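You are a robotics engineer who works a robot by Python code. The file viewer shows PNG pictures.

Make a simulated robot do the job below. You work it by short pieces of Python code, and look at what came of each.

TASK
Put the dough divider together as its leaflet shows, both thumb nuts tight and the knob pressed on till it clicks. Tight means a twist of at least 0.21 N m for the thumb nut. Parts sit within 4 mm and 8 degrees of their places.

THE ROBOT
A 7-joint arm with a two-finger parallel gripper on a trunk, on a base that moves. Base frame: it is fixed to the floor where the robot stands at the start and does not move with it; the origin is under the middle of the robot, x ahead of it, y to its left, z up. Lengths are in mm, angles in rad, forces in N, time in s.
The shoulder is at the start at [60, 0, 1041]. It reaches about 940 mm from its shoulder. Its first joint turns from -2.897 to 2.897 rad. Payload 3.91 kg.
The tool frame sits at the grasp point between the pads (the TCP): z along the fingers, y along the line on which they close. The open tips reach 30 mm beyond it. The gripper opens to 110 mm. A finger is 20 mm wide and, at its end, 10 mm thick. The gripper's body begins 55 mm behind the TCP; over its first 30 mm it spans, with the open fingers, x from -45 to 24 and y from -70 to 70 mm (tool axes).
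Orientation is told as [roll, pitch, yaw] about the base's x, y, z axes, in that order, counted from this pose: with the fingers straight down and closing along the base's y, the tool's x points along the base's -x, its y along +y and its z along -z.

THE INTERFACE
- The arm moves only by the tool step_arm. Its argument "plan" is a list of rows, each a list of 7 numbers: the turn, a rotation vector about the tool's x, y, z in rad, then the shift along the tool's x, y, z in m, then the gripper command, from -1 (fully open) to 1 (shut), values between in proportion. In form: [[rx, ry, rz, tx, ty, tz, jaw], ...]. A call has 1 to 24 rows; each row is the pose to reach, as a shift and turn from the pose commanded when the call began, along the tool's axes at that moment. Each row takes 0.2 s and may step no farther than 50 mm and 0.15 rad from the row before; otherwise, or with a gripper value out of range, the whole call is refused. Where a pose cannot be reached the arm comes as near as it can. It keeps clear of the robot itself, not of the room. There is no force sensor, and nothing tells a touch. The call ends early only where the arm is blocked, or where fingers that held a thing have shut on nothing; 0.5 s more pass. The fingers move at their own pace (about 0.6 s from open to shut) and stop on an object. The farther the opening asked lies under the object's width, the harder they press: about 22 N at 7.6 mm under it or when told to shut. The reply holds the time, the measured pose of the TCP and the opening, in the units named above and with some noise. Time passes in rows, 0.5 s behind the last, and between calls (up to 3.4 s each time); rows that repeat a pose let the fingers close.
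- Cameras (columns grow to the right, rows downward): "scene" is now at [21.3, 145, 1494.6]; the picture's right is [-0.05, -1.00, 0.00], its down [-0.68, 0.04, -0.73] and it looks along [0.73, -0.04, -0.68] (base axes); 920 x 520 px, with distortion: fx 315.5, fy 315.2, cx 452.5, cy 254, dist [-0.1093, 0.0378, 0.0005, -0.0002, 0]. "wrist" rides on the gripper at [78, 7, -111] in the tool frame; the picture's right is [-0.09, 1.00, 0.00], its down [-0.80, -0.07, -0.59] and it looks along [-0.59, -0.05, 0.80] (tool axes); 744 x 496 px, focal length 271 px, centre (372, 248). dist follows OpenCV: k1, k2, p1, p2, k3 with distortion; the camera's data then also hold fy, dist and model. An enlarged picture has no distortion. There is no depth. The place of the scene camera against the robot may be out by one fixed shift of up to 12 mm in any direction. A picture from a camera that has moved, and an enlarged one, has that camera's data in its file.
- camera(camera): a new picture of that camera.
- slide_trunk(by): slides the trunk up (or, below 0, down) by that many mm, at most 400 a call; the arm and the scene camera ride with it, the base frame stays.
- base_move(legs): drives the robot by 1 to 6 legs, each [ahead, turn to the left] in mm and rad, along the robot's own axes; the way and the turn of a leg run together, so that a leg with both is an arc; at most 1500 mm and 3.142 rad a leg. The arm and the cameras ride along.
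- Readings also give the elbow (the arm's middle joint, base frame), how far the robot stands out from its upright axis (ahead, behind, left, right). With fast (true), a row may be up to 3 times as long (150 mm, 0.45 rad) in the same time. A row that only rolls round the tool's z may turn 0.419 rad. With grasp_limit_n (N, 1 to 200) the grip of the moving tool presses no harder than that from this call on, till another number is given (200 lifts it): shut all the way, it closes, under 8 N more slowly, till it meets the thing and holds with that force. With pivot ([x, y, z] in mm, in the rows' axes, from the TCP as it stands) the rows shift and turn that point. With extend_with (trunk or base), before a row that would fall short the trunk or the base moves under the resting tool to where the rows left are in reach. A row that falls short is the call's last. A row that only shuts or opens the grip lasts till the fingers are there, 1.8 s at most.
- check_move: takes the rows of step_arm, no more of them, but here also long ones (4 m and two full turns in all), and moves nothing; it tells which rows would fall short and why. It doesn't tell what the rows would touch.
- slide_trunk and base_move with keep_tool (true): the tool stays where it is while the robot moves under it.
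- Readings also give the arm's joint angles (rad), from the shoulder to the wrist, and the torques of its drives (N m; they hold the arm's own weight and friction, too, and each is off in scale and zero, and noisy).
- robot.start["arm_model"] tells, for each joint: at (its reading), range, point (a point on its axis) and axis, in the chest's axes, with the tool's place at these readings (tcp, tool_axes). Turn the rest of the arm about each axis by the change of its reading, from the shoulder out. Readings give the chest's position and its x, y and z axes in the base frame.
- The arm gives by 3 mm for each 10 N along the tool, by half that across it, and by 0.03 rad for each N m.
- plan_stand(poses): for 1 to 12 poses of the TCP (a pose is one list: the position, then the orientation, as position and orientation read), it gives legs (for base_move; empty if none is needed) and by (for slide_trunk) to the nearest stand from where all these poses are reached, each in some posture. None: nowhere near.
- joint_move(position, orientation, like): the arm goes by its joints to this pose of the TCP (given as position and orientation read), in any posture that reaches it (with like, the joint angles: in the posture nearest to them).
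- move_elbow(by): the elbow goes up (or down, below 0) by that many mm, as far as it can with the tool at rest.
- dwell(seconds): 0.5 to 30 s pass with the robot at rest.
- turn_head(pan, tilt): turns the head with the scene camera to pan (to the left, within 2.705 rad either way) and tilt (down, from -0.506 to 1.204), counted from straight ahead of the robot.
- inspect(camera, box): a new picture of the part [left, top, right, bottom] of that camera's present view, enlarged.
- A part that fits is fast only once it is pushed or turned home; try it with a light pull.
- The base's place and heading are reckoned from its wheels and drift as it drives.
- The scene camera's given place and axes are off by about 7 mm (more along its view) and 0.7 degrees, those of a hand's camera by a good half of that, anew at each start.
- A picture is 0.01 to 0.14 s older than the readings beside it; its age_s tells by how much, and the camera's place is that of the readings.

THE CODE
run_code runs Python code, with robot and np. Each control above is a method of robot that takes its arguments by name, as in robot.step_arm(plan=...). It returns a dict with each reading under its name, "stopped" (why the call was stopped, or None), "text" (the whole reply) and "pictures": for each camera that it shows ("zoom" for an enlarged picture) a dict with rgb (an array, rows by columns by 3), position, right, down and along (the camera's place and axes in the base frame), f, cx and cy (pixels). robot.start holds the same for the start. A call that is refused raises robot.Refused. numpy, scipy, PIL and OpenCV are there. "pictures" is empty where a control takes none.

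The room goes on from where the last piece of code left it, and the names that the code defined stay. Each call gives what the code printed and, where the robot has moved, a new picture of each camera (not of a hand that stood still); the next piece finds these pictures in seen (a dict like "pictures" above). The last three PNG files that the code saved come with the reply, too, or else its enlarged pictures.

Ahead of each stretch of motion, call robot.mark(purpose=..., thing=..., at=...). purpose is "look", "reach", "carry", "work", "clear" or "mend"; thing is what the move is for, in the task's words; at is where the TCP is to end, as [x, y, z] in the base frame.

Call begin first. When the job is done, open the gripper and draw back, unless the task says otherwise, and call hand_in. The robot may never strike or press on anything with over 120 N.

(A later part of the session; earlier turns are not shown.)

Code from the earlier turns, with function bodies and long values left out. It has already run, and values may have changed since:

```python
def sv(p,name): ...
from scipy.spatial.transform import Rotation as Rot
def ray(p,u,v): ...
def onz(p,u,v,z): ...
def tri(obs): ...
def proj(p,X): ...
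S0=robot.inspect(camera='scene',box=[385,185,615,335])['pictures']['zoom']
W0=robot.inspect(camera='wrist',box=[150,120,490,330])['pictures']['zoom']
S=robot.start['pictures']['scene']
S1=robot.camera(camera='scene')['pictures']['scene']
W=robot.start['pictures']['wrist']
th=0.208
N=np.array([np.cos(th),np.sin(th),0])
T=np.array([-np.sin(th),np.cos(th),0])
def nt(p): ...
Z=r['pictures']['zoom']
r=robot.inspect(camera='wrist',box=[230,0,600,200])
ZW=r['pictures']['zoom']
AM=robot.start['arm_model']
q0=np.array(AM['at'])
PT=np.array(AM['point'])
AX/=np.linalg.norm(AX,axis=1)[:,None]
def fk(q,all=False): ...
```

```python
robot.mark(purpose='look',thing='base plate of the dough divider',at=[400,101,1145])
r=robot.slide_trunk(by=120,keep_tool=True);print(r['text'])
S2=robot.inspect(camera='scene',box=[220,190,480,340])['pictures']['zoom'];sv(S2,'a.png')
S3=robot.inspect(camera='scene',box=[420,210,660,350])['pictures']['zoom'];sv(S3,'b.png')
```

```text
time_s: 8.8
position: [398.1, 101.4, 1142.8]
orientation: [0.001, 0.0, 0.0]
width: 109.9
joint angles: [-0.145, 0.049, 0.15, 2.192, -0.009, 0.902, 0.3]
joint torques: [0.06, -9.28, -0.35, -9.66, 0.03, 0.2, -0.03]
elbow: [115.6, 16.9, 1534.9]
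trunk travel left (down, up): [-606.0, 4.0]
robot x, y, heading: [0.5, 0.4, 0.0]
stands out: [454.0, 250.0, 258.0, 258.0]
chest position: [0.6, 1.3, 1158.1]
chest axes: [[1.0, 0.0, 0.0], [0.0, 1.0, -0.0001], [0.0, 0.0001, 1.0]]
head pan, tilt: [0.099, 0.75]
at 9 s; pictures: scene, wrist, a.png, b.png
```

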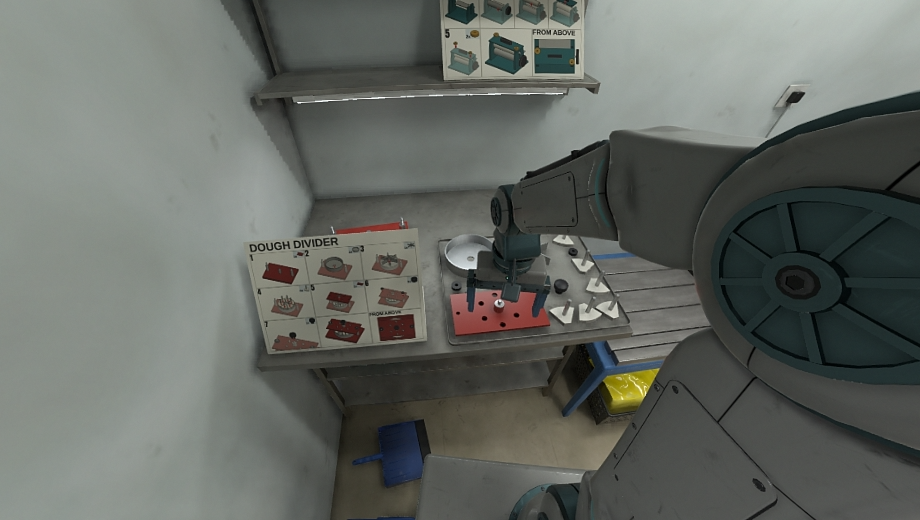

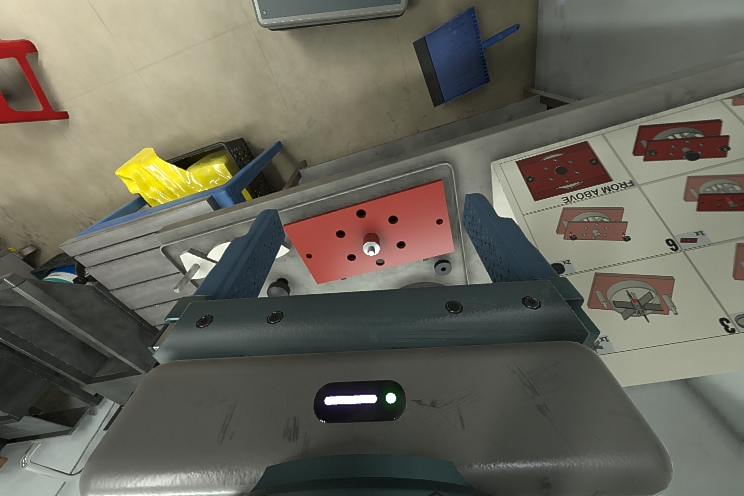

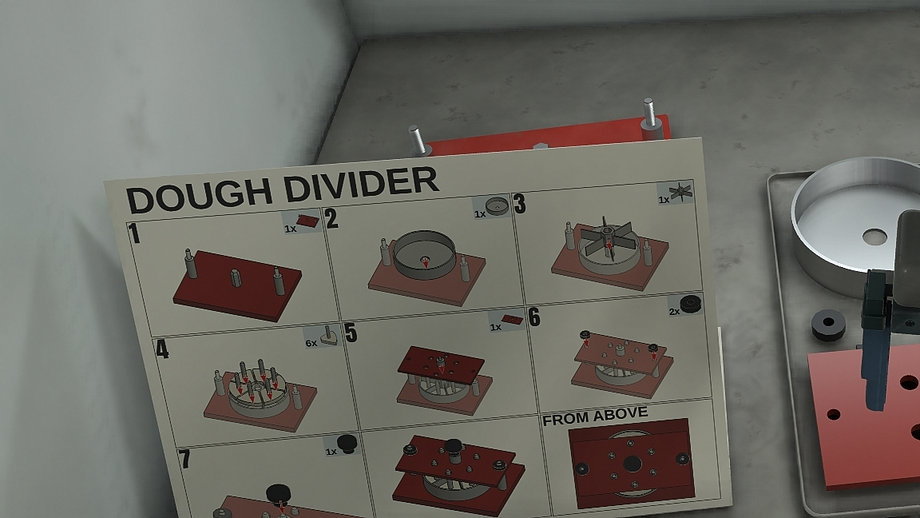

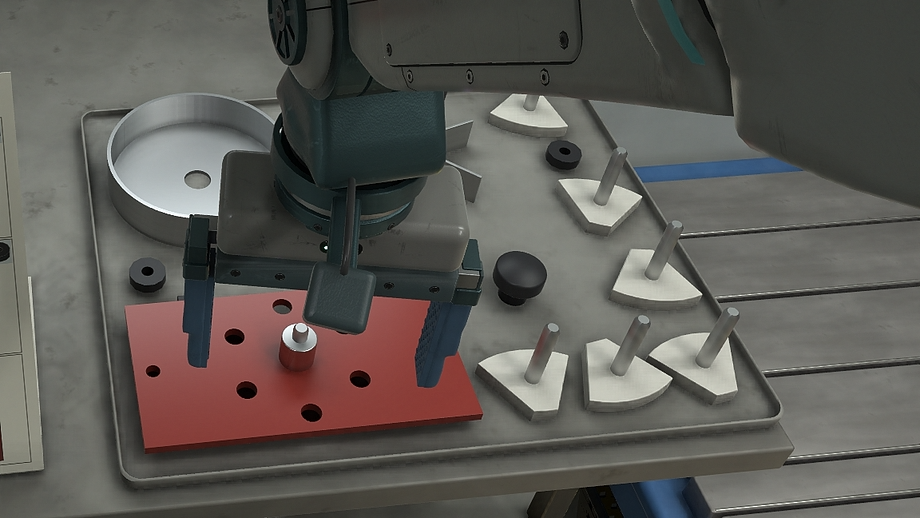

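```python
Zold=dict(S1)
# earlier zoom of pin: ray known from print: through (925.594,438.149,940) from S1 position
o=S1['position'];d=np.array([925.594,438.149,940])-o
uv=proj(S1,o+d)[0]
X,e=tri([(S1,*uv),(S2,648,100)]);print(X,e,nt(X))
for z in (930,945,960):
    a=onz(S2,648,100,z);b=onz(S2,413,127,z);print(a,b,np.linalg.norm(a-b),nt(a),nt(b))
for a,b in [((188,354),(153,371)),((355,375),(311,412)),((186,431),(145,449)),((153,296),(124,307)),((335,290),(301,328)),((174,259),(147,271)),((577,108),(564,151)),((585,259),(553,327)),((755,226),(733,311)),((824,354),(793,449))]:
    print(tri([(S0,*a),(S3,*b)]))
print('leaflet', tri([(S1,*proj(S1,[667.83,317.998,1101])[0]),(S2,700,138)]), tri([(S1,*proj(S1,[568.239,772.514,1101])[0]),(S2,104,181)]))
```

```text
[852.735 415.637 984.575] [0.04973368564205066, 0.04973368564214896] [920.185 230.585 984.575]
[925.179 437.853 930.   ] [851.902 679.562 930.   ] 252.57224637288414 [995.655 237.363 930.   ] [973.872 488.994 930.   ]
[905.271 431.733 945.   ] [833.608 668.123 945.   ] 247.0138782748895 [974.914 235.486 945.   ] [953.61 481.58 945.  ]
[885.364 425.614 960.   ] [815.313 656.685 960.   ] 241.45551017689456 [954.172 233.61  960.   ] [933.347 474.166 960.   ]
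(array([545.749, 196.85 , 895.35 ]), [0.03500345715485678, 0.03500345715475281])
(array([523.702,  72.838, 889.627]), [0.0446640336884112, 0.044664033688391294])
(array([476.186, 196.827, 893.188]), [0.10900843006476606, 0.10900843006475927])
(array([609.367, 226.354, 893.798]), [0.22975131282916925, 0.22975131282907])
(array([567.765,  85.086, 935.661]), [0.3865023313616547, 0.3865023313616926])
(array([649.532, 210.808, 895.324]), [0.19307754835225377, 0.19307754835234486])
(array([ 837.739, -171.785,  898.217]), [0.2396522957291842, 0.23965229572932414])
(array([ 575.413, -102.367,  950.885]), [0.3852378090173696, 0.38523780901747257])
(array([ 603.717, -241.652,  952.133]), [0.010470370806038699, 0.010470370806159878])
(array([ 532.464, -290.204,  881.502]), [0.2504828369196013, 0.25048283691971335])
leaflet (array([ 606.65 ,  303.706, 1138.042]), [0.6807336826208417, 0.6807336826210454]) (array([ 515.545,  713.216, 1138.906]), [0.24755344583062894, 0.24755344583089653])
at 9 s; pictures: none, as the robot has not moved
```

```python
robot.mark(purpose='reach',thing='base plate of the dough divider',at=[657,152,1143])
r=robot.base_move(legs=[[98,-0.341],[192,0.549]]);print(r['text'])
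S4=robot.camera(camera='scene')['pictures']['scene']
```

```text
time_s: 12.0
position: [663.7, 136.5, 1142.7]
orientation: [0.0, 0.001, 0.172]
width: 109.9
joint angles: [-0.145, 0.049, 0.15, 2.192, -0.009, 0.902, 0.3]
joint torques: [0.19, -8.89, -0.21, -9.31, 0.05, 0.03, -0.03]
elbow: [398.6, 0.2, 1534.5]
trunk travel left (down, up): [-604.0, 6.0]
robot x, y, heading: [287.3, -32.1, 0.176]
stands out: [454.0, 250.0, 258.0, 258.0]
chest position: [289.1, -29.9, 1158.2]
chest axes: [[0.9851, 0.1719, -0.0003], [-0.1719, 0.9851, -0.0001], [0.0002, 0.0002, 1.0]]
head pan, tilt: [0.099, 0.75]
at 12 s; pictures: scene, wrist
```

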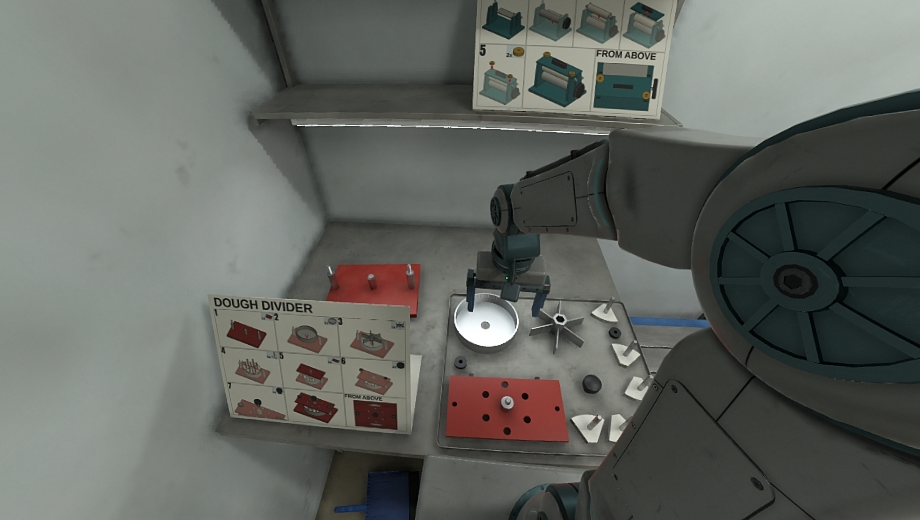

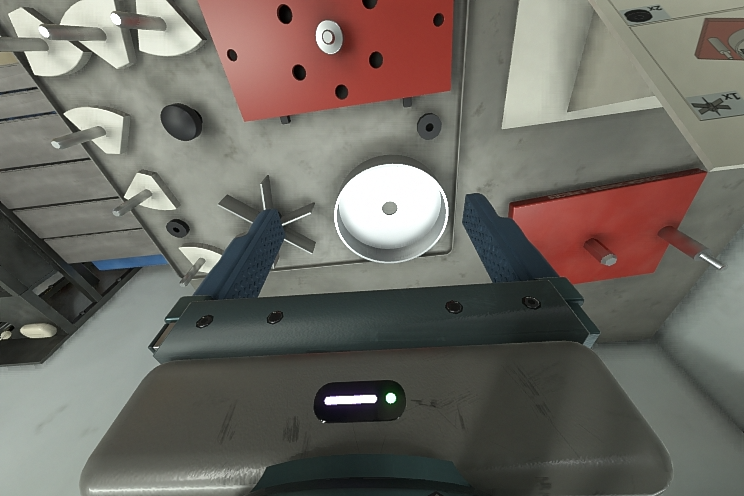

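```python
def insp(cam,box,name=None):
    p=robot.inspect(camera=cam,box=[int(round(b)) for b in box])['pictures']['zoom']
    if name: sv(p,name)
    return p
W4=robot.camera(camera='wrist')['pictures']['wrist']
SB=insp('scene',[300,245,450,330],'a.png')
WB=insp('wrist',[490,140,744,310],'b.png')
ST=insp('scene',[430,280,680,460],'c.png')
```

```text
at 12 s; pictures: a.png, b.png, c.png
```

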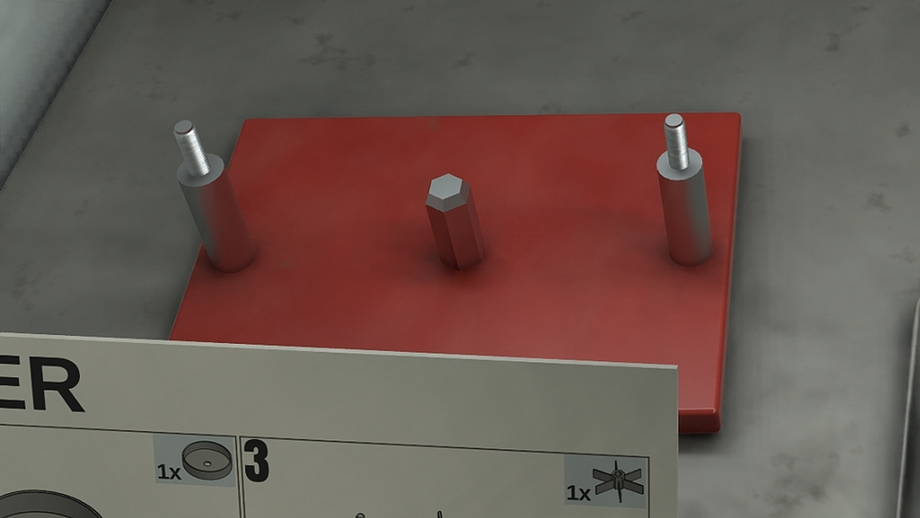

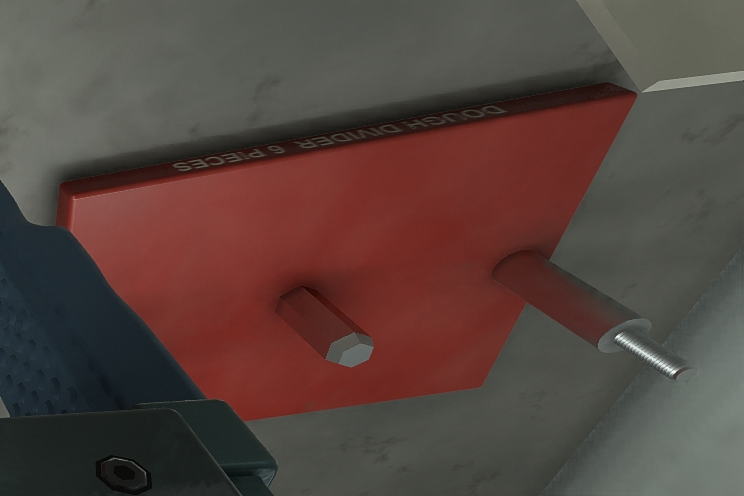

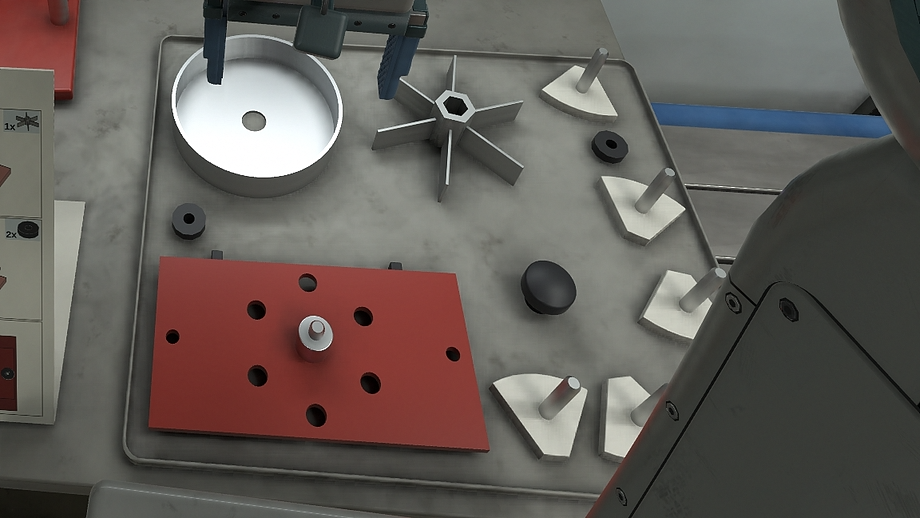

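```python
WT=insp('wrist',[190,0,490,200],'a.png')
WT2=insp('wrist',[0,0,300,200],'b.png')
WT3=insp('wrist',[150,130,470,300],'c.png')
for nm,a,b in [('hex',(446,187),(353,351)),('Ltop',(184,128),(686,374)),('Lsh',(201,169),(625,335)),('farL',(246,120),(481,386)),('nearR',(718,410),(74,197))]:
    X,e=tri([(SB,*a),(WB,*b)]);print(nm,X,nt(X),e)
for nm,a,b in [('pan',(254,121),(390,208)),('nut',(189,218),(429,127)),('nut2',(611,144),(176,229)),('hL',(172,336),(438,19.5)),('hR',(453,354),(231.5,54.5))]:
    X,e=tri([(ST,*a),(W4,*b)]);print(nm,X,nt(X),e)
X,e=tri([(SB,677,366),(WB,641,92)]);print('leaf',X,nt(X),e)
```

```text
hex [833.359 539.607 914.488] [926.828 355.885 914.488] [4.181007094556022, 4.181007094556179]
Ltop [798.022 653.141 962.101] [915.697 474.269 962.101] [3.0998116803415052, 3.0998116803416442]
Lsh [797.979 652.74  932.175] [915.573 473.885 932.175] [3.7859847287754063, 3.7859847287751975]
farL [890.291 701.59  864.182] [1015.982  502.619  864.182] [4.090240386895539, 4.090240386895706]
nearR [770.802 372.062 873.277] [831.02  204.869 873.277] [2.3904883892856525, 2.3904883892854767]
pan [785.114 175.221 875.723] [804.376   9.315 875.723] [0.8405352709166631, 0.8405352709167002]
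nut [663.458 212.952 872.56 ] [693.133  71.356 872.56 ] [1.7016846586445846, 1.701684658644625]
nut2 [ 862.5   -183.316  865.492] [ 806.054 -357.474  865.492] [1.316230161853995, 1.3162301618542604]
hL [555.076 199.89  872.805] [584.39   80.957 872.805] [1.6574608574681584, 1.6574608574681289]
hR [605.013 -30.745 873.378] [ 585.623 -155.02   873.378] [0.31548840372417064, 0.3154884037241575]
leaf [ 623.328  311.94  1116.374] [ 674.309  176.497 1116.374] [0.8671037422293483, 0.8671037422292737]
at 12 s; pictures: a.png, b.png, c.png
```

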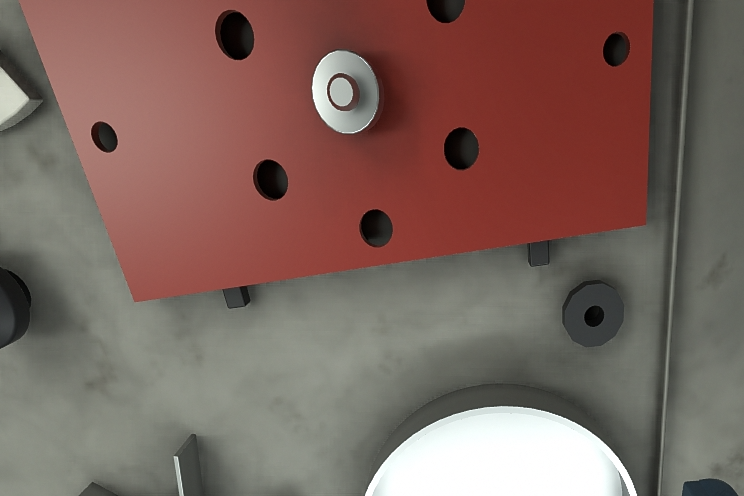

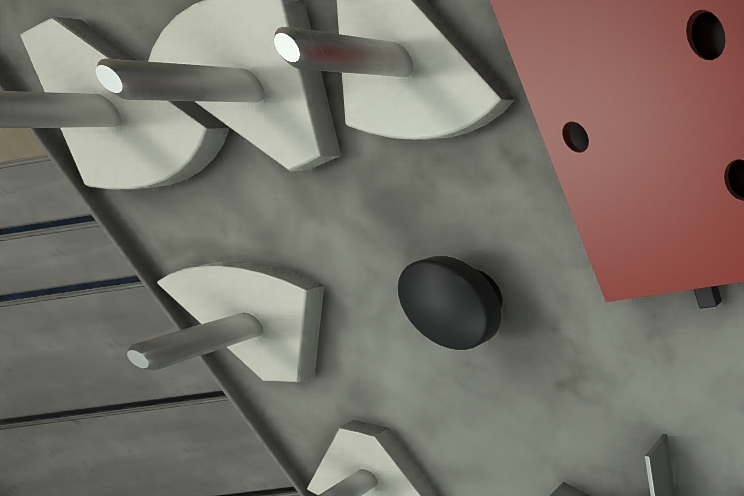

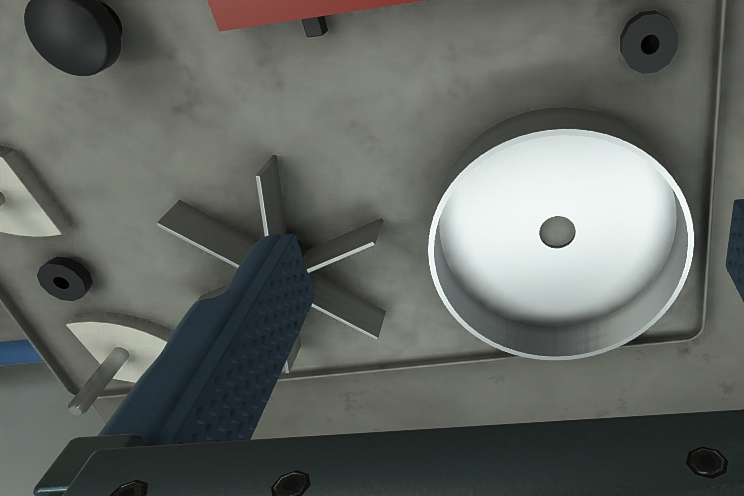

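```python
X,e=tri([(S4,254,113),(S1,238,45)]);print('shelf',X,nt(X),e)
X,e=tri([(S4,292,124),(S1,279,52)]);print('lamp',X,nt(X),e)
for uv in [(162,37),(628,62),(128,460)]: print('tray',nt(onz(ST,*uv,865)))
for uv in [(700,338),(75,397)]: print('trayW',nt(onz(WT3,*uv,865)))
print('foot',nt(onz(W4,503,129,855)))
print('back',nt(onz(S4,327,223,855)),nt(onz(S4,598,245,855)))
print('Rpost',onz(SB,674,120,962),nt(onz(SB,674,120,962)))
R0=np.diag([-1.,1,-1])
def RR(yaw,pitch=0,roll=0): return Rot.from_euler('xyz',[roll,pitch,yaw]).as_matrix()@R0
def pose(r): 
    o=r['orientation'];return np.array(r['position'],float),RR(o[2],o[1],o[0])
def eul(R): return Rot.from_matrix(R@R0.T).as_euler('xyz')
last=r; CP,CR=pose(r); CJ=-1.
def row(P,R,j,P0=None,R0_=None):
    P0=CP if P0 is None else P0;Rr=CR if R0_ is None else R0_
    return [float(x) for x in np.r_[Rot.from_matrix(Rr.T@R).as_rotvec(),Rr.T@(np.array(P)-P0)/1000,j]]
def W_(n,t,z): return N*n+T*t+np.array([0,0,z])
def chk(*poses):
    try: return robot.check_move(plan=[row(P,R,-1) for P,R in poses])['text']
    except robot.Refused as e: return 'REF '+str(e)
for nm,p,R in [('Rpost',W_(938,238,920),RR(.3)),('hex',W_(927,356,905),RR(.3)),('hex t',W_(927,356,905),RR(.3,-.4)),('mid',W_(1005,260,905),RR(.3,-.4)),('c',W_(1003,-50,930),RR(.2)),('far',W_(1048,-50,930),RR(.2)),('farhi',W_(1048,-50,1030),RR(.2)),('f2',W_(1060,-50,930),RR(.2)),('plate',W_(585,-37,905),RR(.2)),('wedge',W_(570,-225,910),RR(.2))]:
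    print(nm,chk((p+[0,0,100],R),(p,R)))
```

```text
shelf [ 886.855  802.881 1370.916] [1033.537  602.437 1370.916] [3.7171810302273114, 3.7171810302272914]
lamp [ 876.09   687.401 1355.015] [ 999.157  491.669 1355.015] [3.5838882306484368, 3.583888230648937]
tray [920.341 114.102 865.   ]
tray [ 917.804 -412.349  865.   ]
tray [492.573 111.419 865.   ]
trayW [916.22  111.117 865.   ]
trayW [ 915.517 -408.32   865.   ]
foot [711.708 174.576 855.   ]
back [1260.135  634.033  855.   ] [1194.232 -415.438  855.   ]
Rpost [871.827 425.787 962.   ] [940.962 236.574 962.   ]
Rpost every row is in reach
hex would fall short: row 1, 2 (row 1: the arm is stretched; short by 12.0 mm and 0.0 rad; no clear posture reaches the last pose from here; it does with the base 100.0 mm ahead and 0.0 to the left; it does with the tool turned by [0.471, -0.244, 0.0] rad about the base axes; with extend_with the robot looks for a place from which the rows are in reach)
hex t every row is in reach
mid every row is in reach
c every row is in reach
far every row is in reach
farhi every row is in reach
f2 every row is in reach
plate would fall short: row 1, 2 (row 1: joint 4 at its end (1 is at the shoulder); short by 28.0 mm and 0.0 rad; the last pose is in reach with the trunk moved by -200.0 mm; with extend_with the robot looks for a place from which the rows are in reach)
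wedge would fall short: row 1, 2 (row 1: joint 4 at its end (1 is at the shoulder); short by 23.0 mm and 0.0 rad; the last pose is in reach with the trunk moved by -150.0 mm; with extend_with the robot looks for a place from which the rows are in reach)
at 12 s; pictures: scene, wrist
```

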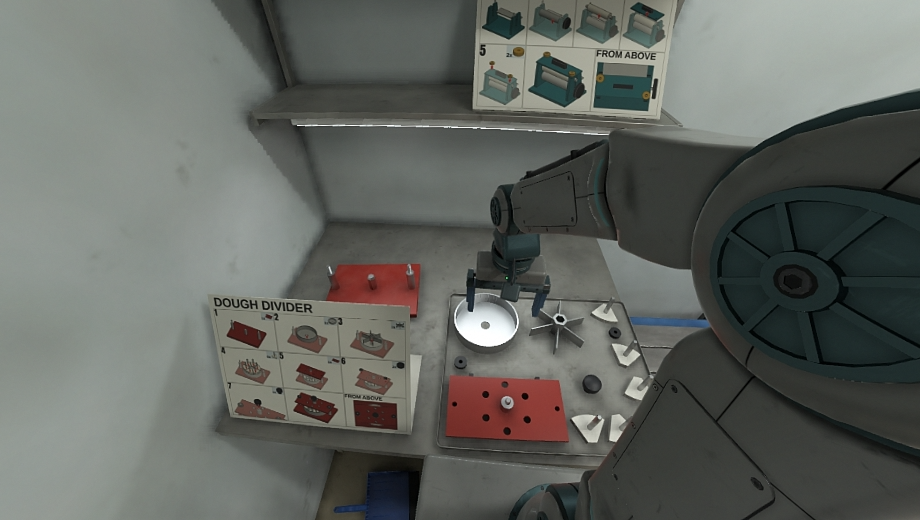

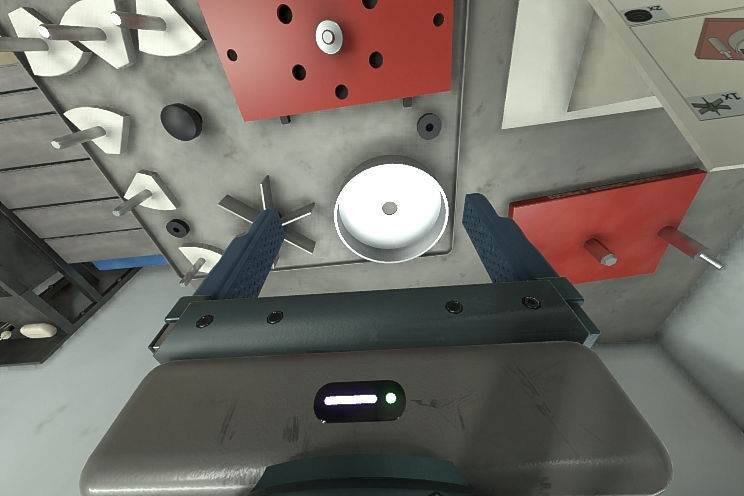

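```python
from scipy.spatial.transform import Slerp
from scipy.interpolate import BSpline
from scipy.optimize import least_squares
def J(w): return float(np.clip(1-2*w/110,-1,1))
def brief(r):
    P,R=pose(r)
    print('t',r['time_s'],'stopped',r['stopped'],'P',P,'nt',nt(P),'o',r['orientation'],'w',r['width'],'\n q',r['joint angles'],'tau',r['joint torques'],'elbow nt',nt(np.array(r['elbow'])),'chest',r['chest position'])
def path(wps,v=44,w=0.135,rad=40,ease=True,start=None):
    # wps: list of (P, (yaw,pitch[,roll]), jaw); yaw unwrapped from the present
    P0,Rm=pose(last);e=eul(Rm)
    y0=e[2]+2*np.pi*round((YAW-e[2])/(2*np.pi))
    K=[np.r_[P0,y0,e[1],e[0],CJ]]
    for P,o,j in wps:
        o=list(np.atleast_1d(o))+[0,0];K.append(np.r_[P,o[0],o[1],o[2],K[-1][6] if j is None else j])
    K=np.array(K)
    pts=[K[0]]
    for i in range(1,len(K)-1):
        a=np.linalg.norm(K[i,:3]-K[i-1,:3]);b=np.linalg.norm(K[i+1,:3]-K[i,:3])
        ri=rad[i-1] if np.ndim(rad) else rad
        fa=min(.5,ri/max(a,1e-6));fb=min(.5,ri/max(b,1e-6))
        A=K[i]+(K[i-1]-K[i])*fa;B=K[i]+(K[i+1]-K[i])*fb
        for s in np.linspace(0,1,12): pts.append((1-s)**2*A+2*s*(1-s)*K[i]+s*s*B)
    pts.append(K[-1]);pts=np.array(pts)
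    d=np.diff(pts,axis=0);c=np.maximum(np.linalg.norm(d[:,:3],axis=1)/v,np.linalg.norm(d[:,3:6],axis=1)/w)+1e-9
    s=np.r_[0,np.cumsum(c)];L=s[-1]
    n=max(1,int(np.ceil(L+(1 if ease else 0))))
    st=np.ones(n)
    if ease and n>2: st[0]=.55;st[-1]=.45
    ss=np.cumsum(st)/st.sum()*L
    return np.array([[np.interp(x,s,pts[:,k]) for k in range(7)] for x in ss])
YAW=0.172
LOG=[]
def run(K,check=False,quiet=False,**kw):
    global last,CJ,YAW
    P0,Rm=pose(last)
    for i in range(0,len(K),24):
        rows=[row(k[:3],RR(*k[3:6]),float(np.clip(k[6],-1,1)),P0,Rm) for k in K[i:i+24]]
        if check: print(len(K),robot.check_move(plan=rows)['text']);continue
        r=robot.step_arm(plan=rows,**kw);last=r;LOG.append({k:v for k,v in r.items() if k!='pictures'})
        k=K[i:i+24][-1];CJ=k[6];YAW=k[3];P0,Rm=k[:3],RR(*k[3:6])
        if r['stopped']: print(r['text']);break
    if not check and not quiet: brief(last);print(' rows',len(K),'err',pose(last)[0]-K[-1][:3])
    return last
def go(wps,check=False,v=44,w=0.135,rad=40,quiet=False,**kw): return run(path(wps,v,w,rad),check,quiet,**kw)
HEX=np.array([833.4,539.6,914.5])
Rg=RR(.30,-.35);hov=HEX+[0,0,-19]-Rg[:,2]*(13+90)
wps=[(W_(890,110,1120),(.25,-.2),J(70)),(hov,(.30,-.35),J(50))]
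go(wps,check=True,rad=100)
robot.mark(purpose='reach',thing='base plate of the dough divider (by its hex post)',at=list(HEX+[0,0,-7]))
go(wps,rad=100)
W5=robot.camera(camera='wrist')['pictures']['wrist']
W5z=insp('wrist',[220,90,560,310],'a.png')
```

```text
13 every row is in reach
t 15.2 stopped None P [797.9 532.9 992.1] nt [890.748 356.645 992.1  ] o [0.001, -0.355, 0.298] w 50.8 
 q [-0.759, 0.991, 0.028, 1.134, -0.342, 0.759, 0.864] tau [0.43, -24.08, -0.14, -10.02, -0.15, -0.46, -0.03] elbow nt [ 589.781  130.113 1333.2  ] chest [288.9, -29.9, 1158.2]
 rows 13 err [-1.759  3.737 -0.155]
at 15 s; pictures: scene, wrist, a.png
```

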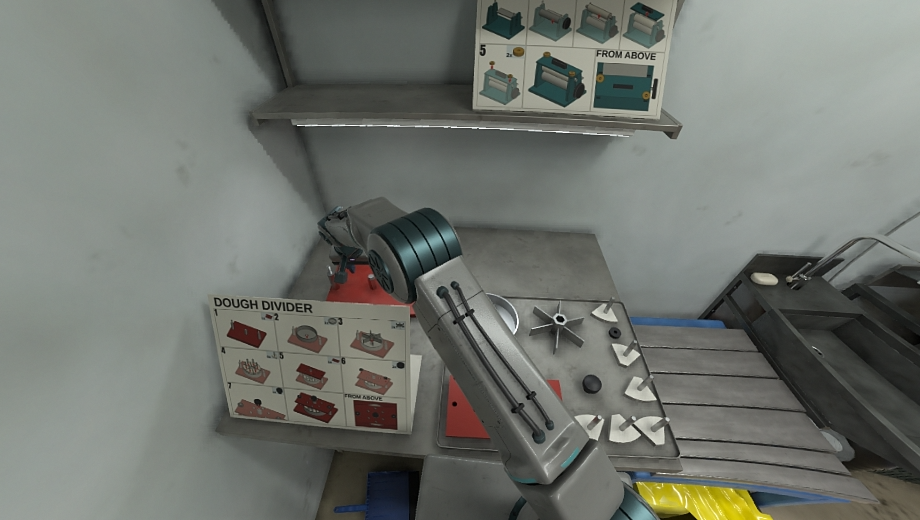

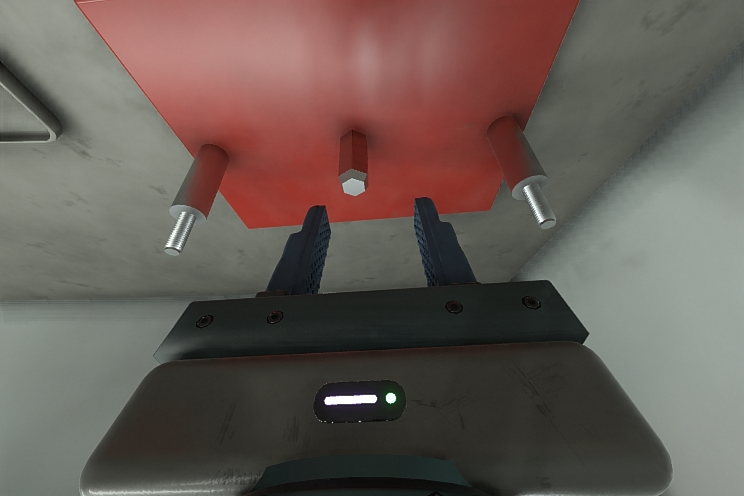

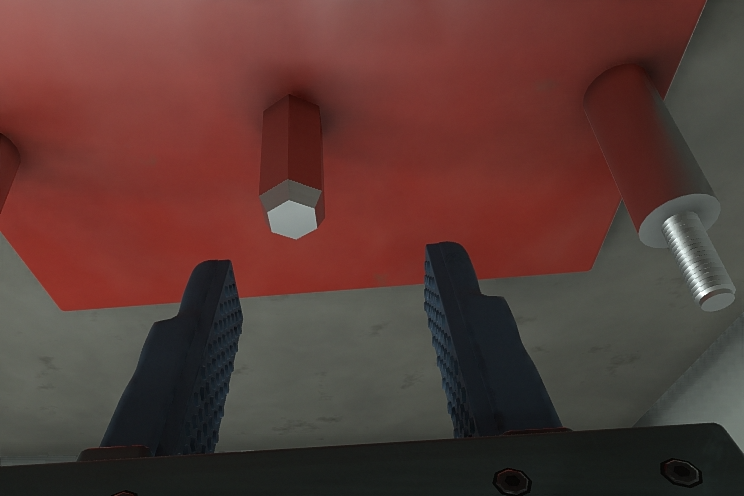

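```python
W5r=insp('wrist',[0,0,420,280],'a.png')
SR=insp('scene',[520,290,700,391],'b.png')
SR2=insp('scene',[540,365,700,470],'c.png')
for nm,a,b in [('hex',(293,220),(353,351)),('Ltop',(717,301),(686,374)),('Lsh',(679.5,221),(625,335)),('farL',(591,270),(481,386))]:
    X,e=tri([(W5z,*a),(WB,*b)]);print(nm,X,nt(X),e)
for nm,a,b in [('hex',(293,220),(446,187)),('Ltop',(717,301),(184,128)),('Lsh',(679.5,221),(201,169)),('farL',(591,270),(246,120)),('farR',(62,310),(740,113))]:
    X,e=tri([(W5z,*a),(SB,*b)]);print(nm,X,nt(X),e)
```

```text
hex [823.568 525.846 924.679] [914.405 344.442 924.679] [2.129391228417623, 2.1293912284176146]
Ltop [788.751 634.885 971.455] [902.856 458.321 971.455] [1.1566128790776624, 1.156612879077413]
Lsh [789.914 637.656 939.721] [904.567 460.792 939.721] [1.0759524664693387, 1.0759524664688132]
farL [878.477 683.672 874.914] [1000.723  487.528  874.914] [1.3169455916223582, 1.3169455916222073]
hex [815.192 524.992 940.003] [906.034 345.336 940.003] [2.4923654155733233, 2.4923654155731114]
Ltop [810.469 663.329 951.801] [929.98  481.667 951.801] [0.19876545627859832, 0.19876545627855258]
Lsh [820.076 674.315 906.4  ] [941.648 490.432 906.4  ] [1.9271186130902977, 1.9271186130903935]
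farL [931.425 735.34  821.921] [1063.199  527.148  821.921] [1.5346500557021803, 1.534650055701956]
farR [957.533 427.853 879.607] [1025.247  220.897  879.607] [3.333477460816015, 3.333477460816016]
at 15 s; pictures: a.png, b.png, c.png
```

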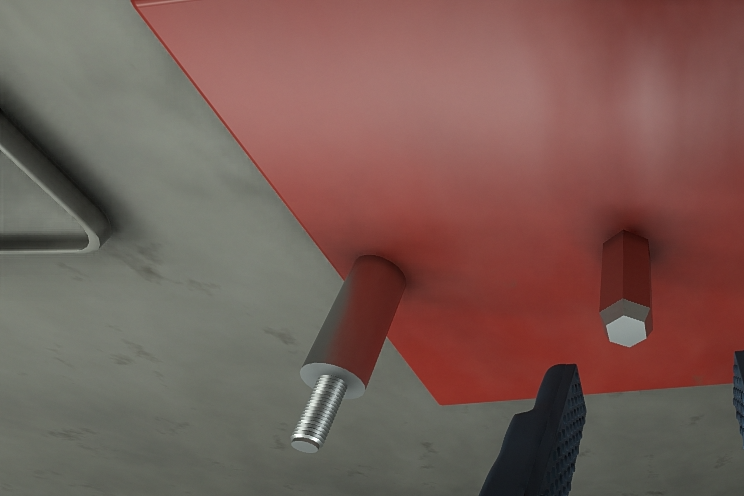

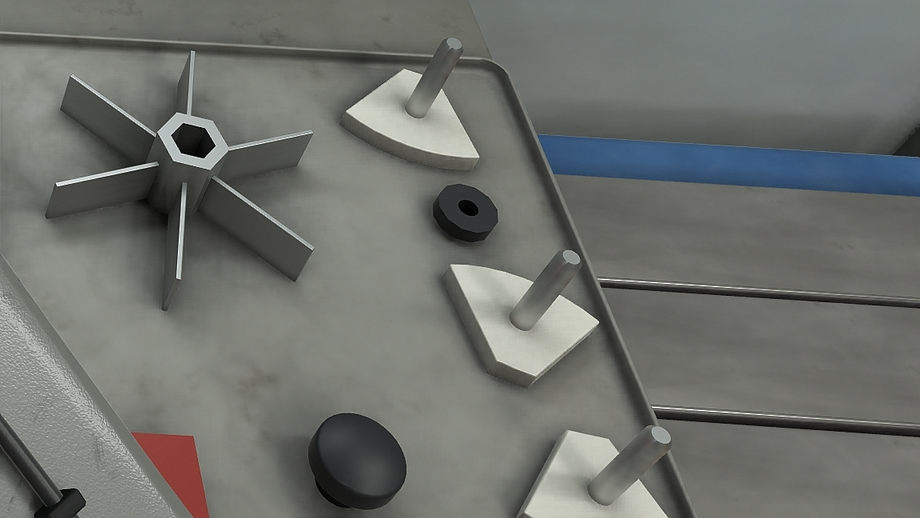

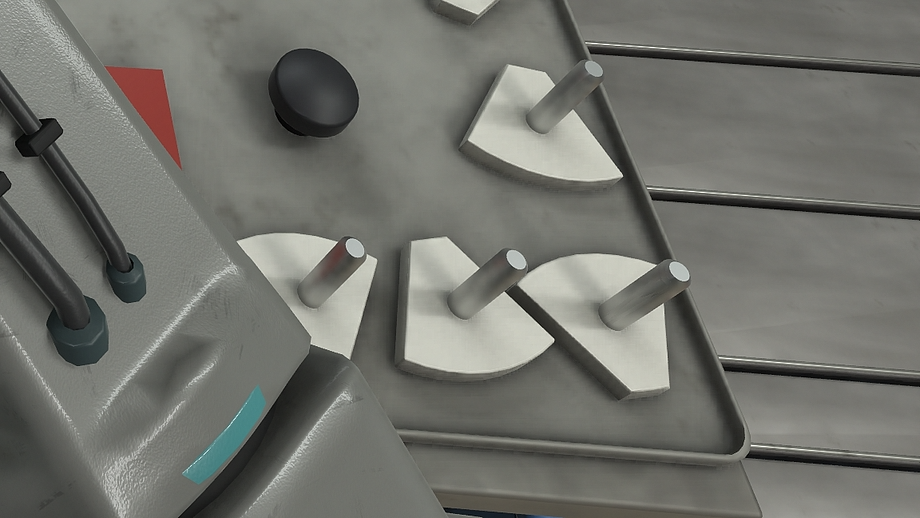

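```python
CAL={'w':np.zeros(7),'s':np.zeros(7),'o':np.zeros(3)}
def iswrist(p): return p['rgb'].shape[1]==744
def cc(p,cal=None,old=False):
    cal=cal or CAL
    d=cal['w' if iswrist(p) else 's']
    M=np.array([p['right'],p['down'],p['along']]).T
    pos=np.array(p['position'])+M@d[:3];M=M@Rot.from_rotvec(d[3:6]).as_matrix()
    if old:
        o=cal['o'];Rz=Rot.from_rotvec([0,0,o[2]]).as_matrix();pos=Rz@pos+[o[0],o[1],0];M=Rz@M
    q=dict(p);q.update(position=pos,right=M[:,0],down=M[:,1],along=M[:,2],f=p['f']*(1+d[6]),fy=p.get('fy',p['f'])*(1+d[6]));return q
OBS=[] # (name,pic,u,v,sigma,old)
def ob(p,old=False,s=1.5,**k):
    for n,uv in k.items(): OBS.append((n,p,uv[0],uv[1],s,old))
ob(W0,True,hL=(633,240),hR=(348,315),hN=(462,222),hF=(504,329),cFL=(665,305),pin=(484,309),nut1=(642,344))
ob(S3,True,hL=(153,371),hN=(311,412),cFL=(124,307),pin=(301,328),nut1=(147,271),nut2=(564,151),s1=(553,327),s2=(643,319),s4=(677,224),pan=(197,179))
ob(S2,True,Rtop=(648,100),Ltop=(413,127),leaf=(700,138))
ob(ST,hL=(172,336),hR=(453,354),hN=(316,415),hF=(308,282),cFL=(161,257),pin=(317,326),nut1=(189,218),nut2=(611,144),pan=(254,121),s1=(573,383))
ob(SR2,s1=(354,248),s2=(517,261),s4=(594,71))
ob(SB,hex=(446,187),Ltop=(184,128),Lsh=(201,169),farL=(246,120),farR=(740,113),Rtop=(674,120),Rsh=(680,164),leaf=(677,366))
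ob(WT,hL=(616,49),hR=(104.5,137),hF=(376,228),cFL=(646,225),pin=(341,92),nut1=(594,316))
ob(WT2,s1=(287,46),s2=(109,78),s4=(138,359))
ob(WT3,pan=(557.5,232),nut2=(61,283))
ob(WB,hex=(353,351),Ltop=(686,374),Lsh=(625,335),farL=(481,386),leaf=(641,92))
ob(W5z,hex=(293,220),Ltop=(717,301),Lsh=(679.5,221),farL=(591,270),farR=(62,310))
ob(W5r,Rtop=(305,445.5),Rsh=(333,380.5))
def cons(X):
    r=[]
    for a in ('hR','hN','hF','cFL'): r.append((X[a][2]-X['hL'][2])/.3)
    for a,b in (('Ltop','Lsh'),('Rtop','Rsh')): r+=list((X[a]-X[b])[:2]/.3)
    for a,b in (('Ltop','Rtop'),('Lsh','Rsh'),('farL','farR'),('nut1','nut2'),('s1','s2'),('s1','s4')): r.append((X[a]-X[b])[2]/.3)
    r+=list(((X['Ltop']+X['Rtop'])/2-X['hex'])[:2]/.3);r+=list(((X['hL']+X['hR'])/2-X['pin'])[:2]/.3)
    r.append((np.linalg.norm(X['hL']-X['hR'])-np.linalg.norm(X['Ltop']-X['Rtop']))/.3)
    return r
XC=[cons]
def BA(show=True):
    global CAL,PTS
    names=sorted({o[0] for o in OBS});ix={n:i for i,n in enumerate(names)}
    X0=[]
    for n in names:
        if n in PTS: X0.append(PTS[n]);continue
        oo=[(cc(o[1],old=o[5]),o[2],o[3]) for o in OBS if o[0]==n]
        X0.append(tri(oo)[0] if len(oo)>1 else onz(*oo[0],900))
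    groups={}
    for k,o in enumerate(OBS): groups.setdefault(id(o[1]),[]).append(k)
    G=[(OBS[g[0]][1],OBS[g[0]][5],np.array([ix[OBS[k][0]] for k in g]),np.array([OBS[k][2:4] for k in g]),np.array([OBS[k][4] for k in g]),g) for g in groups.values()]
    pr=np.r_[[2.5,2.5,3.5,.005,.005,.005,.003],[8,8,10,.009,.009,.009,.003],[10,10,.02]]
    def f(x):
        cal={'w':x[:7],'s':x[7:14],'o':x[14:17]};X=x[17:].reshape(-1,3)
        r=[((proj(cc(p,cal,old),X[i])-uv)/s[:,None]).ravel() for p,old,i,uv,s,g in G]
        D=dict(zip(names,X))
        return np.concatenate(r+[x[:17]/pr]+[np.array(c(D),float) for c in XC])
    x0=np.r_[CAL['w'],CAL['s'],CAL['o'],np.ravel(X0)]
    s=least_squares(f,x0,x_scale=np.r_[pr,np.ones(len(x0)-17)*3],loss='soft_l1',f_scale=2)
    x=s.x;sd=np.sqrt(np.diag(np.linalg.pinv(s.jac.T@s.jac)))
    CAL={'w':x[:7],'s':x[7:14],'o':x[14:17]};PTS=dict(zip(names,x[17:].reshape(-1,3)))
    print('cost',s.cost,len(s.fun)-len(x));sc=np.array([1,1,1,1e3,1e3,1e3,1e3])
    print('w',x[:7]*sc,'\n +-',sd[:7]*sc);print('s',x[7:14]*sc,'o',x[14:17])
    if show:
        for n,e in zip(names,sd[17:].reshape(-1,3)):
            if show is True or n in show: print(n,PTS[n].round(1),nt(PTS[n]).round(1),e.round(1))
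    k=0
    for p,old,i,uv,sg,g in G:
        for j in range(len(i)):
            e=s.fun[k:k+2];k+=2
            if np.linalg.norm(e)>2.5: print('  big',g[j],names[i[j]],e*sg[j])
PTS={}
BA()
```

```text
cost 10.827292436918444 87
w [ 0.106 -0.243 -2.21  -3.27   0.898  0.901 -1.311] 
 +- [2.384 2.219 2.74  2.845 1.901 2.596 2.671]
s [ 1.336 -1.46  12.208 -6.717 -0.844 -5.687  0.88 ] o [-0.391  4.971 -0.005]
Lsh [788.1 636.4 943.3] [902.5 460.  943.3] [2.9 2.7 2.7]
Ltop [788.2 636.4 973.1] [902.6 459.9 973.1] [2.9 2.7 2.6]
Rsh [855.4 415.3 943.3] [922.8 229.7 943.3] [2.6 2.6 2.7]
Rtop [855.5 415.3 973.2] [922.8 229.7 973.2] [2.6 2.6 2.6]
cFL [618.2 227.3 881. ] [651.8  94.8 881. ] [2.8 2.7 3.5]
farL [877.1 683.5 878. ] [999.4 487.7 878. ] [3.3 3.1 3. ]
farR [956. 426. 878.] [1023.4  219.4  878. ] [3.  2.8 3. ]
hF [631.   96.6 881. ] [637.3 -35.8 881. ] [2.8 2.7 3.5]
hL [555.  198.1 881. ] [583.9  79.2 881. ] [2.6 2.6 3.5]
hN [528.6  74.2 881. ] [532.6 -36.6 881. ] [2.7 2.7 3.5]
hR [604.9 -27.6 881. ] [ 586.1 -151.9  881. ] [2.8 2.7 3.5]
hex [821.9 525.8 928.5] [912.8 344.8 928.5] [2.7 2.6 2.7]
leaf [ 620.6  307.4 1121.4] [ 670.7  172.6 1121.4] [2.4 2.6 2.7]
nut1 [662.6 212.3 876.4] [692.1  70.9 876.4] [2.9 2.7 3.9]
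nut2 [ 856.1 -175.3  876.4] [ 801.5 -348.4  876.4] [3.5 3.6 3.9]
pan [790.8 176.1 866.3] [810.1   8.9 866.3] [4.3 2.8 5.8]
pin [579.9  85.3 918.7] [585.1 -36.3 918.7] [2.7 2.6 3.6]
s1 [ 583.1 -101.7  938.8] [ 549.5 -219.9  938.8] [2.8 2.8 3.7]
s2 [ 598.  -172.   938.8] [ 549.6 -291.8  938.8] [2.8 3.  3.7]
s4 [ 703.5 -222.8  938.8] [ 642.3 -363.2  938.8] [3.  3.3 3.7]
at 15 s; pictures: none, as the robot has not moved
```

```python
for uv in [(162,37),(628,62)]: print('tray',nt(onz(cc(ST),*uv,872)))
print('tray',nt(onz(cc(W5r),0,253,872)),nt(onz(cc(W5r),88,251,872)),nt(onz(cc(W5r),100,238,872)))
HEX=PTS['hex'].copy()
Rg=RR(.2955,-.35);G=np.r_[HEX[:2],904]-Rg[:,2]*13
robot.mark(purpose='reach',thing='base plate of the dough divider (by its hex post)',at=list(G))
go([(G-Rg[:,2]*55,(.2955,-.35),J(50)),(G,(.2955,-.35),J(50))],v=22,rad=15)
W6=insp('wrist',[220,90,560,310],'a.png')
S6=insp('scene',[280,190,480,340],'b.png')
```

```text
tray [910.348 112.071 872.   ]
tray [ 911.876 -402.394  872.   ]
tray [913.363  64.13  872.   ] [912.986 102.835 872.   ] [906.663 114.042 872.   ]
t 16.6 stopped None P [819.8 521.6 917.3] nt [909.842 341.066 917.3  ] o [0.002, -0.345, 0.298] w 50.8 
 q [-0.726, 1.119, 0.019, 1.096, -0.344, 0.667, 0.85] tau [-0.04, -23.62, -0.4, -10.13, -0.2, -0.45, 0.0] elbow nt [ 611.192  133.259 1291.   ] chest [288.8, -30.0, 1158.3]
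 rows 5 err [ 2.149 -2.918  1.088]
at 17 s; pictures: scene, wrist, a.png, b.png
```

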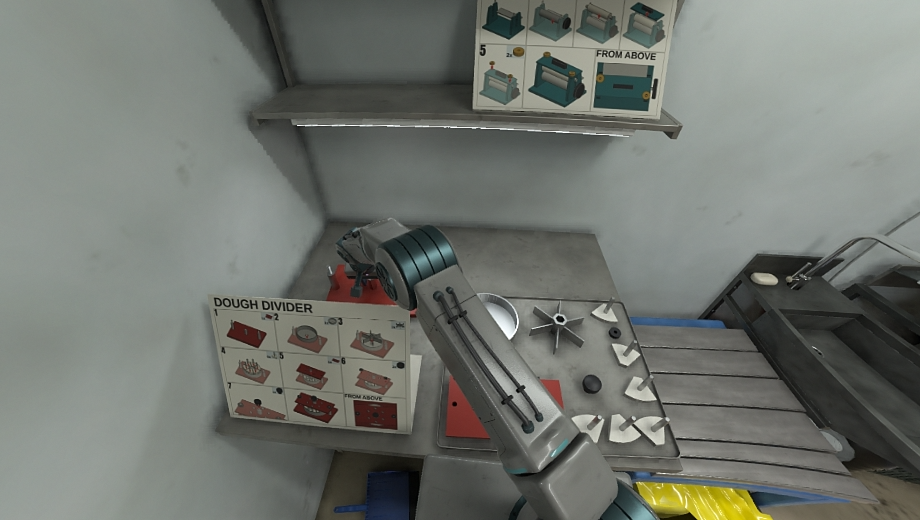

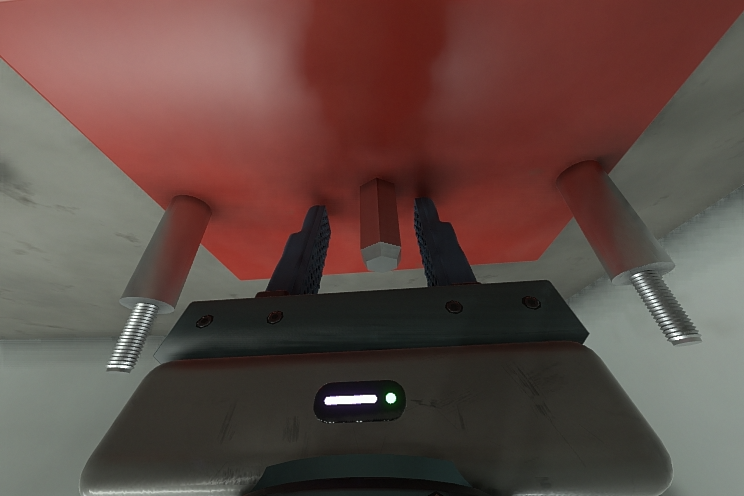

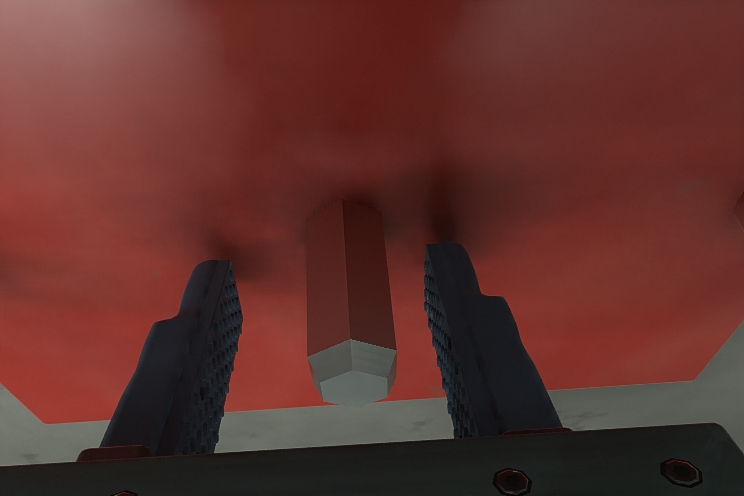

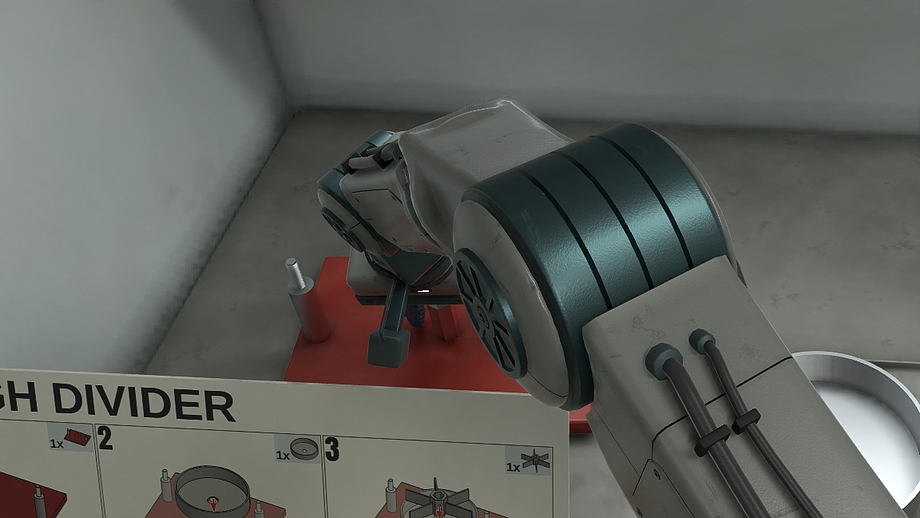

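```python
M1P,M1R=pose(LOG[0]);Rh=RR(.30,-.35)
CP=hov+Rh@M1R.T@(G-M1P);CR=Rh@M1R.T@Rg
print(CP,eul(CR),pose(last)[0])
def path(wps,v=44,w=0.135,rad=40,ease=True):
    e=eul(CR);y0=e[2]+2*np.pi*round((YAW-e[2])/(2*np.pi))
    K=[np.r_[CP,y0,e[1],e[0],CJ]]
    for P,o,j in wps:
        o=list(np.atleast_1d(o))+[0,0];K.append(np.r_[P,o[0],o[1],o[2],K[-1][6] if j is None else j])
    K=np.array(K);vs=np.broadcast_to(v,len(K)-1).astype(float)
    pts=[K[0]];vv=[]
    for i in range(1,len(K)-1):
        a=np.linalg.norm(K[i,:3]-K[i-1,:3]);b=np.linalg.norm(K[i+1,:3]-K[i,:3])
        ri=rad[i-1] if np.ndim(rad) else rad
        fa=min(.5,ri/max(a,1e-6));fb=min(.5,ri/max(b,1e-6))
        A=K[i]+(K[i-1]-K[i])*fa;B=K[i]+(K[i+1]-K[i])*fb
        for s in np.linspace(0,1,12): pts.append((1-s)**2*A+2*s*(1-s)*K[i]+s*s*B);vv.append(vs[i-1]*(1-s)+vs[i]*s)
    pts.append(K[-1]);vv.append(vs[-1]);pts=np.array(pts)
    d=np.diff(pts,axis=0);c=np.maximum(np.linalg.norm(d[:,:3],axis=1)/np.array(vv),np.linalg.norm(d[:,3:6],axis=1)/w)+1e-9
    s=np.r_[0,np.cumsum(c)];L=s[-1]
    if ease and L>1.6:
        n=int(np.ceil(L+1.55));st=np.ones(n);st[0]=.55;st[-1]=.25;st[-2]=.65
    else: n=max(1,int(np.ceil(L)));st=np.ones(n)
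    ss=np.cumsum(st)/st.sum()*L
    return np.array([[np.interp(x,s,pts[:,k]) for k in range(7)] for x in ss])
def run(K,check=False,quiet=False,**kw):
    global last,CJ,YAW,CP,CR
    for i in range(0,len(K),24):
        rows=[row(k[:3],RR(*k[3:6]),float(np.clip(k[6],-1,1))) for k in K[i:i+24]]
        if check: print(len(K),robot.check_move(plan=rows)['text']);continue
        r=robot.step_arm(plan=rows,**kw);last=r;LOG.append({k:v for k,v in r.items() if k!='pictures'})
        k=K[i:i+24][-1];CJ=k[6];YAW=k[3];CP,CR=k[:3].copy(),RR(*k[3:6])
        if r['stopped']: print(r['text']);CP,CR=pose(r);break
    if not check and not quiet: brief(last);print(' rows',len(K),'err',pose(last)[0]-K[-1][:3],Rot.from_matrix(pose(last)[1]@RR(*K[-1][3:6]).T).as_rotvec())
    return last
def go(wps,check=False,v=44,w=0.135,rad=40,quiet=False,then=(),**kw):
    K=path(wps,v,w,rad)
    for j in then: K=np.vstack([K,np.r_[K[-1,:6],j]])
    return run(K,check,quiet,**kw)
ob(W6,hex=(354,388),farL=(694,380),farR=(46,423))
BA(['hex','farL','Ltop','Rtop'])
HEX=PTS['hex'].copy();G=np.r_[HEX[:2],904]-Rg[:,2]*13;print(G)
go([(G,(.2955,-.35),J(35))],then=[1,1])
```

```text
[819.082 520.633 916.299] [-0.001 -0.345  0.297] [819.8 521.6 917.3]
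cost 14.91212060826094 93
w [ 0.438  0.34  -2.225 -4.377  2.481  0.255 -0.801] 
 +- [2.394 2.212 2.595 2.663 1.783 2.269 2.609]
s [ 2.095 -1.413 12.668 -5.509 -2.802 -6.275  1.208] o [-0.355  4.718 -0.005]
Ltop [788.1 636.9 974.1] [902.7 460.4 974.1] [2.7 2.6 2.5]
Rtop [855.6 416.3 974.1] [923.1 230.6 974.1] [2.5 2.6 2.5]
farL [876.9 684.5 879.4] [999.4 488.7 879.4] [3.  2.9 2.7]
hex [821.9 526.6 929.9] [912.9 345.5 929.9] [2.6 2.6 2.5]
  big 52 hex [2.223 3.23 ]
[817.655 525.304 916.212]
t 17.5 stopped None P [817.1 527.  917.6] nt [908.315 346.907 917.6  ] o [0.0, -0.352, 0.3] w 20.1 
 q [-0.738, 1.126, 0.012, 1.084, -0.346, 0.668, 0.859] tau [-0.13, -23.07, -0.05, -7.99, -0.01, 0.11, 0.02] elbow nt [ 607.014  140.58  1288.7  ] chest [289.0, -29.7, 1158.2]
 rows 3 err [-0.555  1.696  1.388] [ 0.001 -0.002  0.004]
at 18 s; pictures: scene, wrist
```

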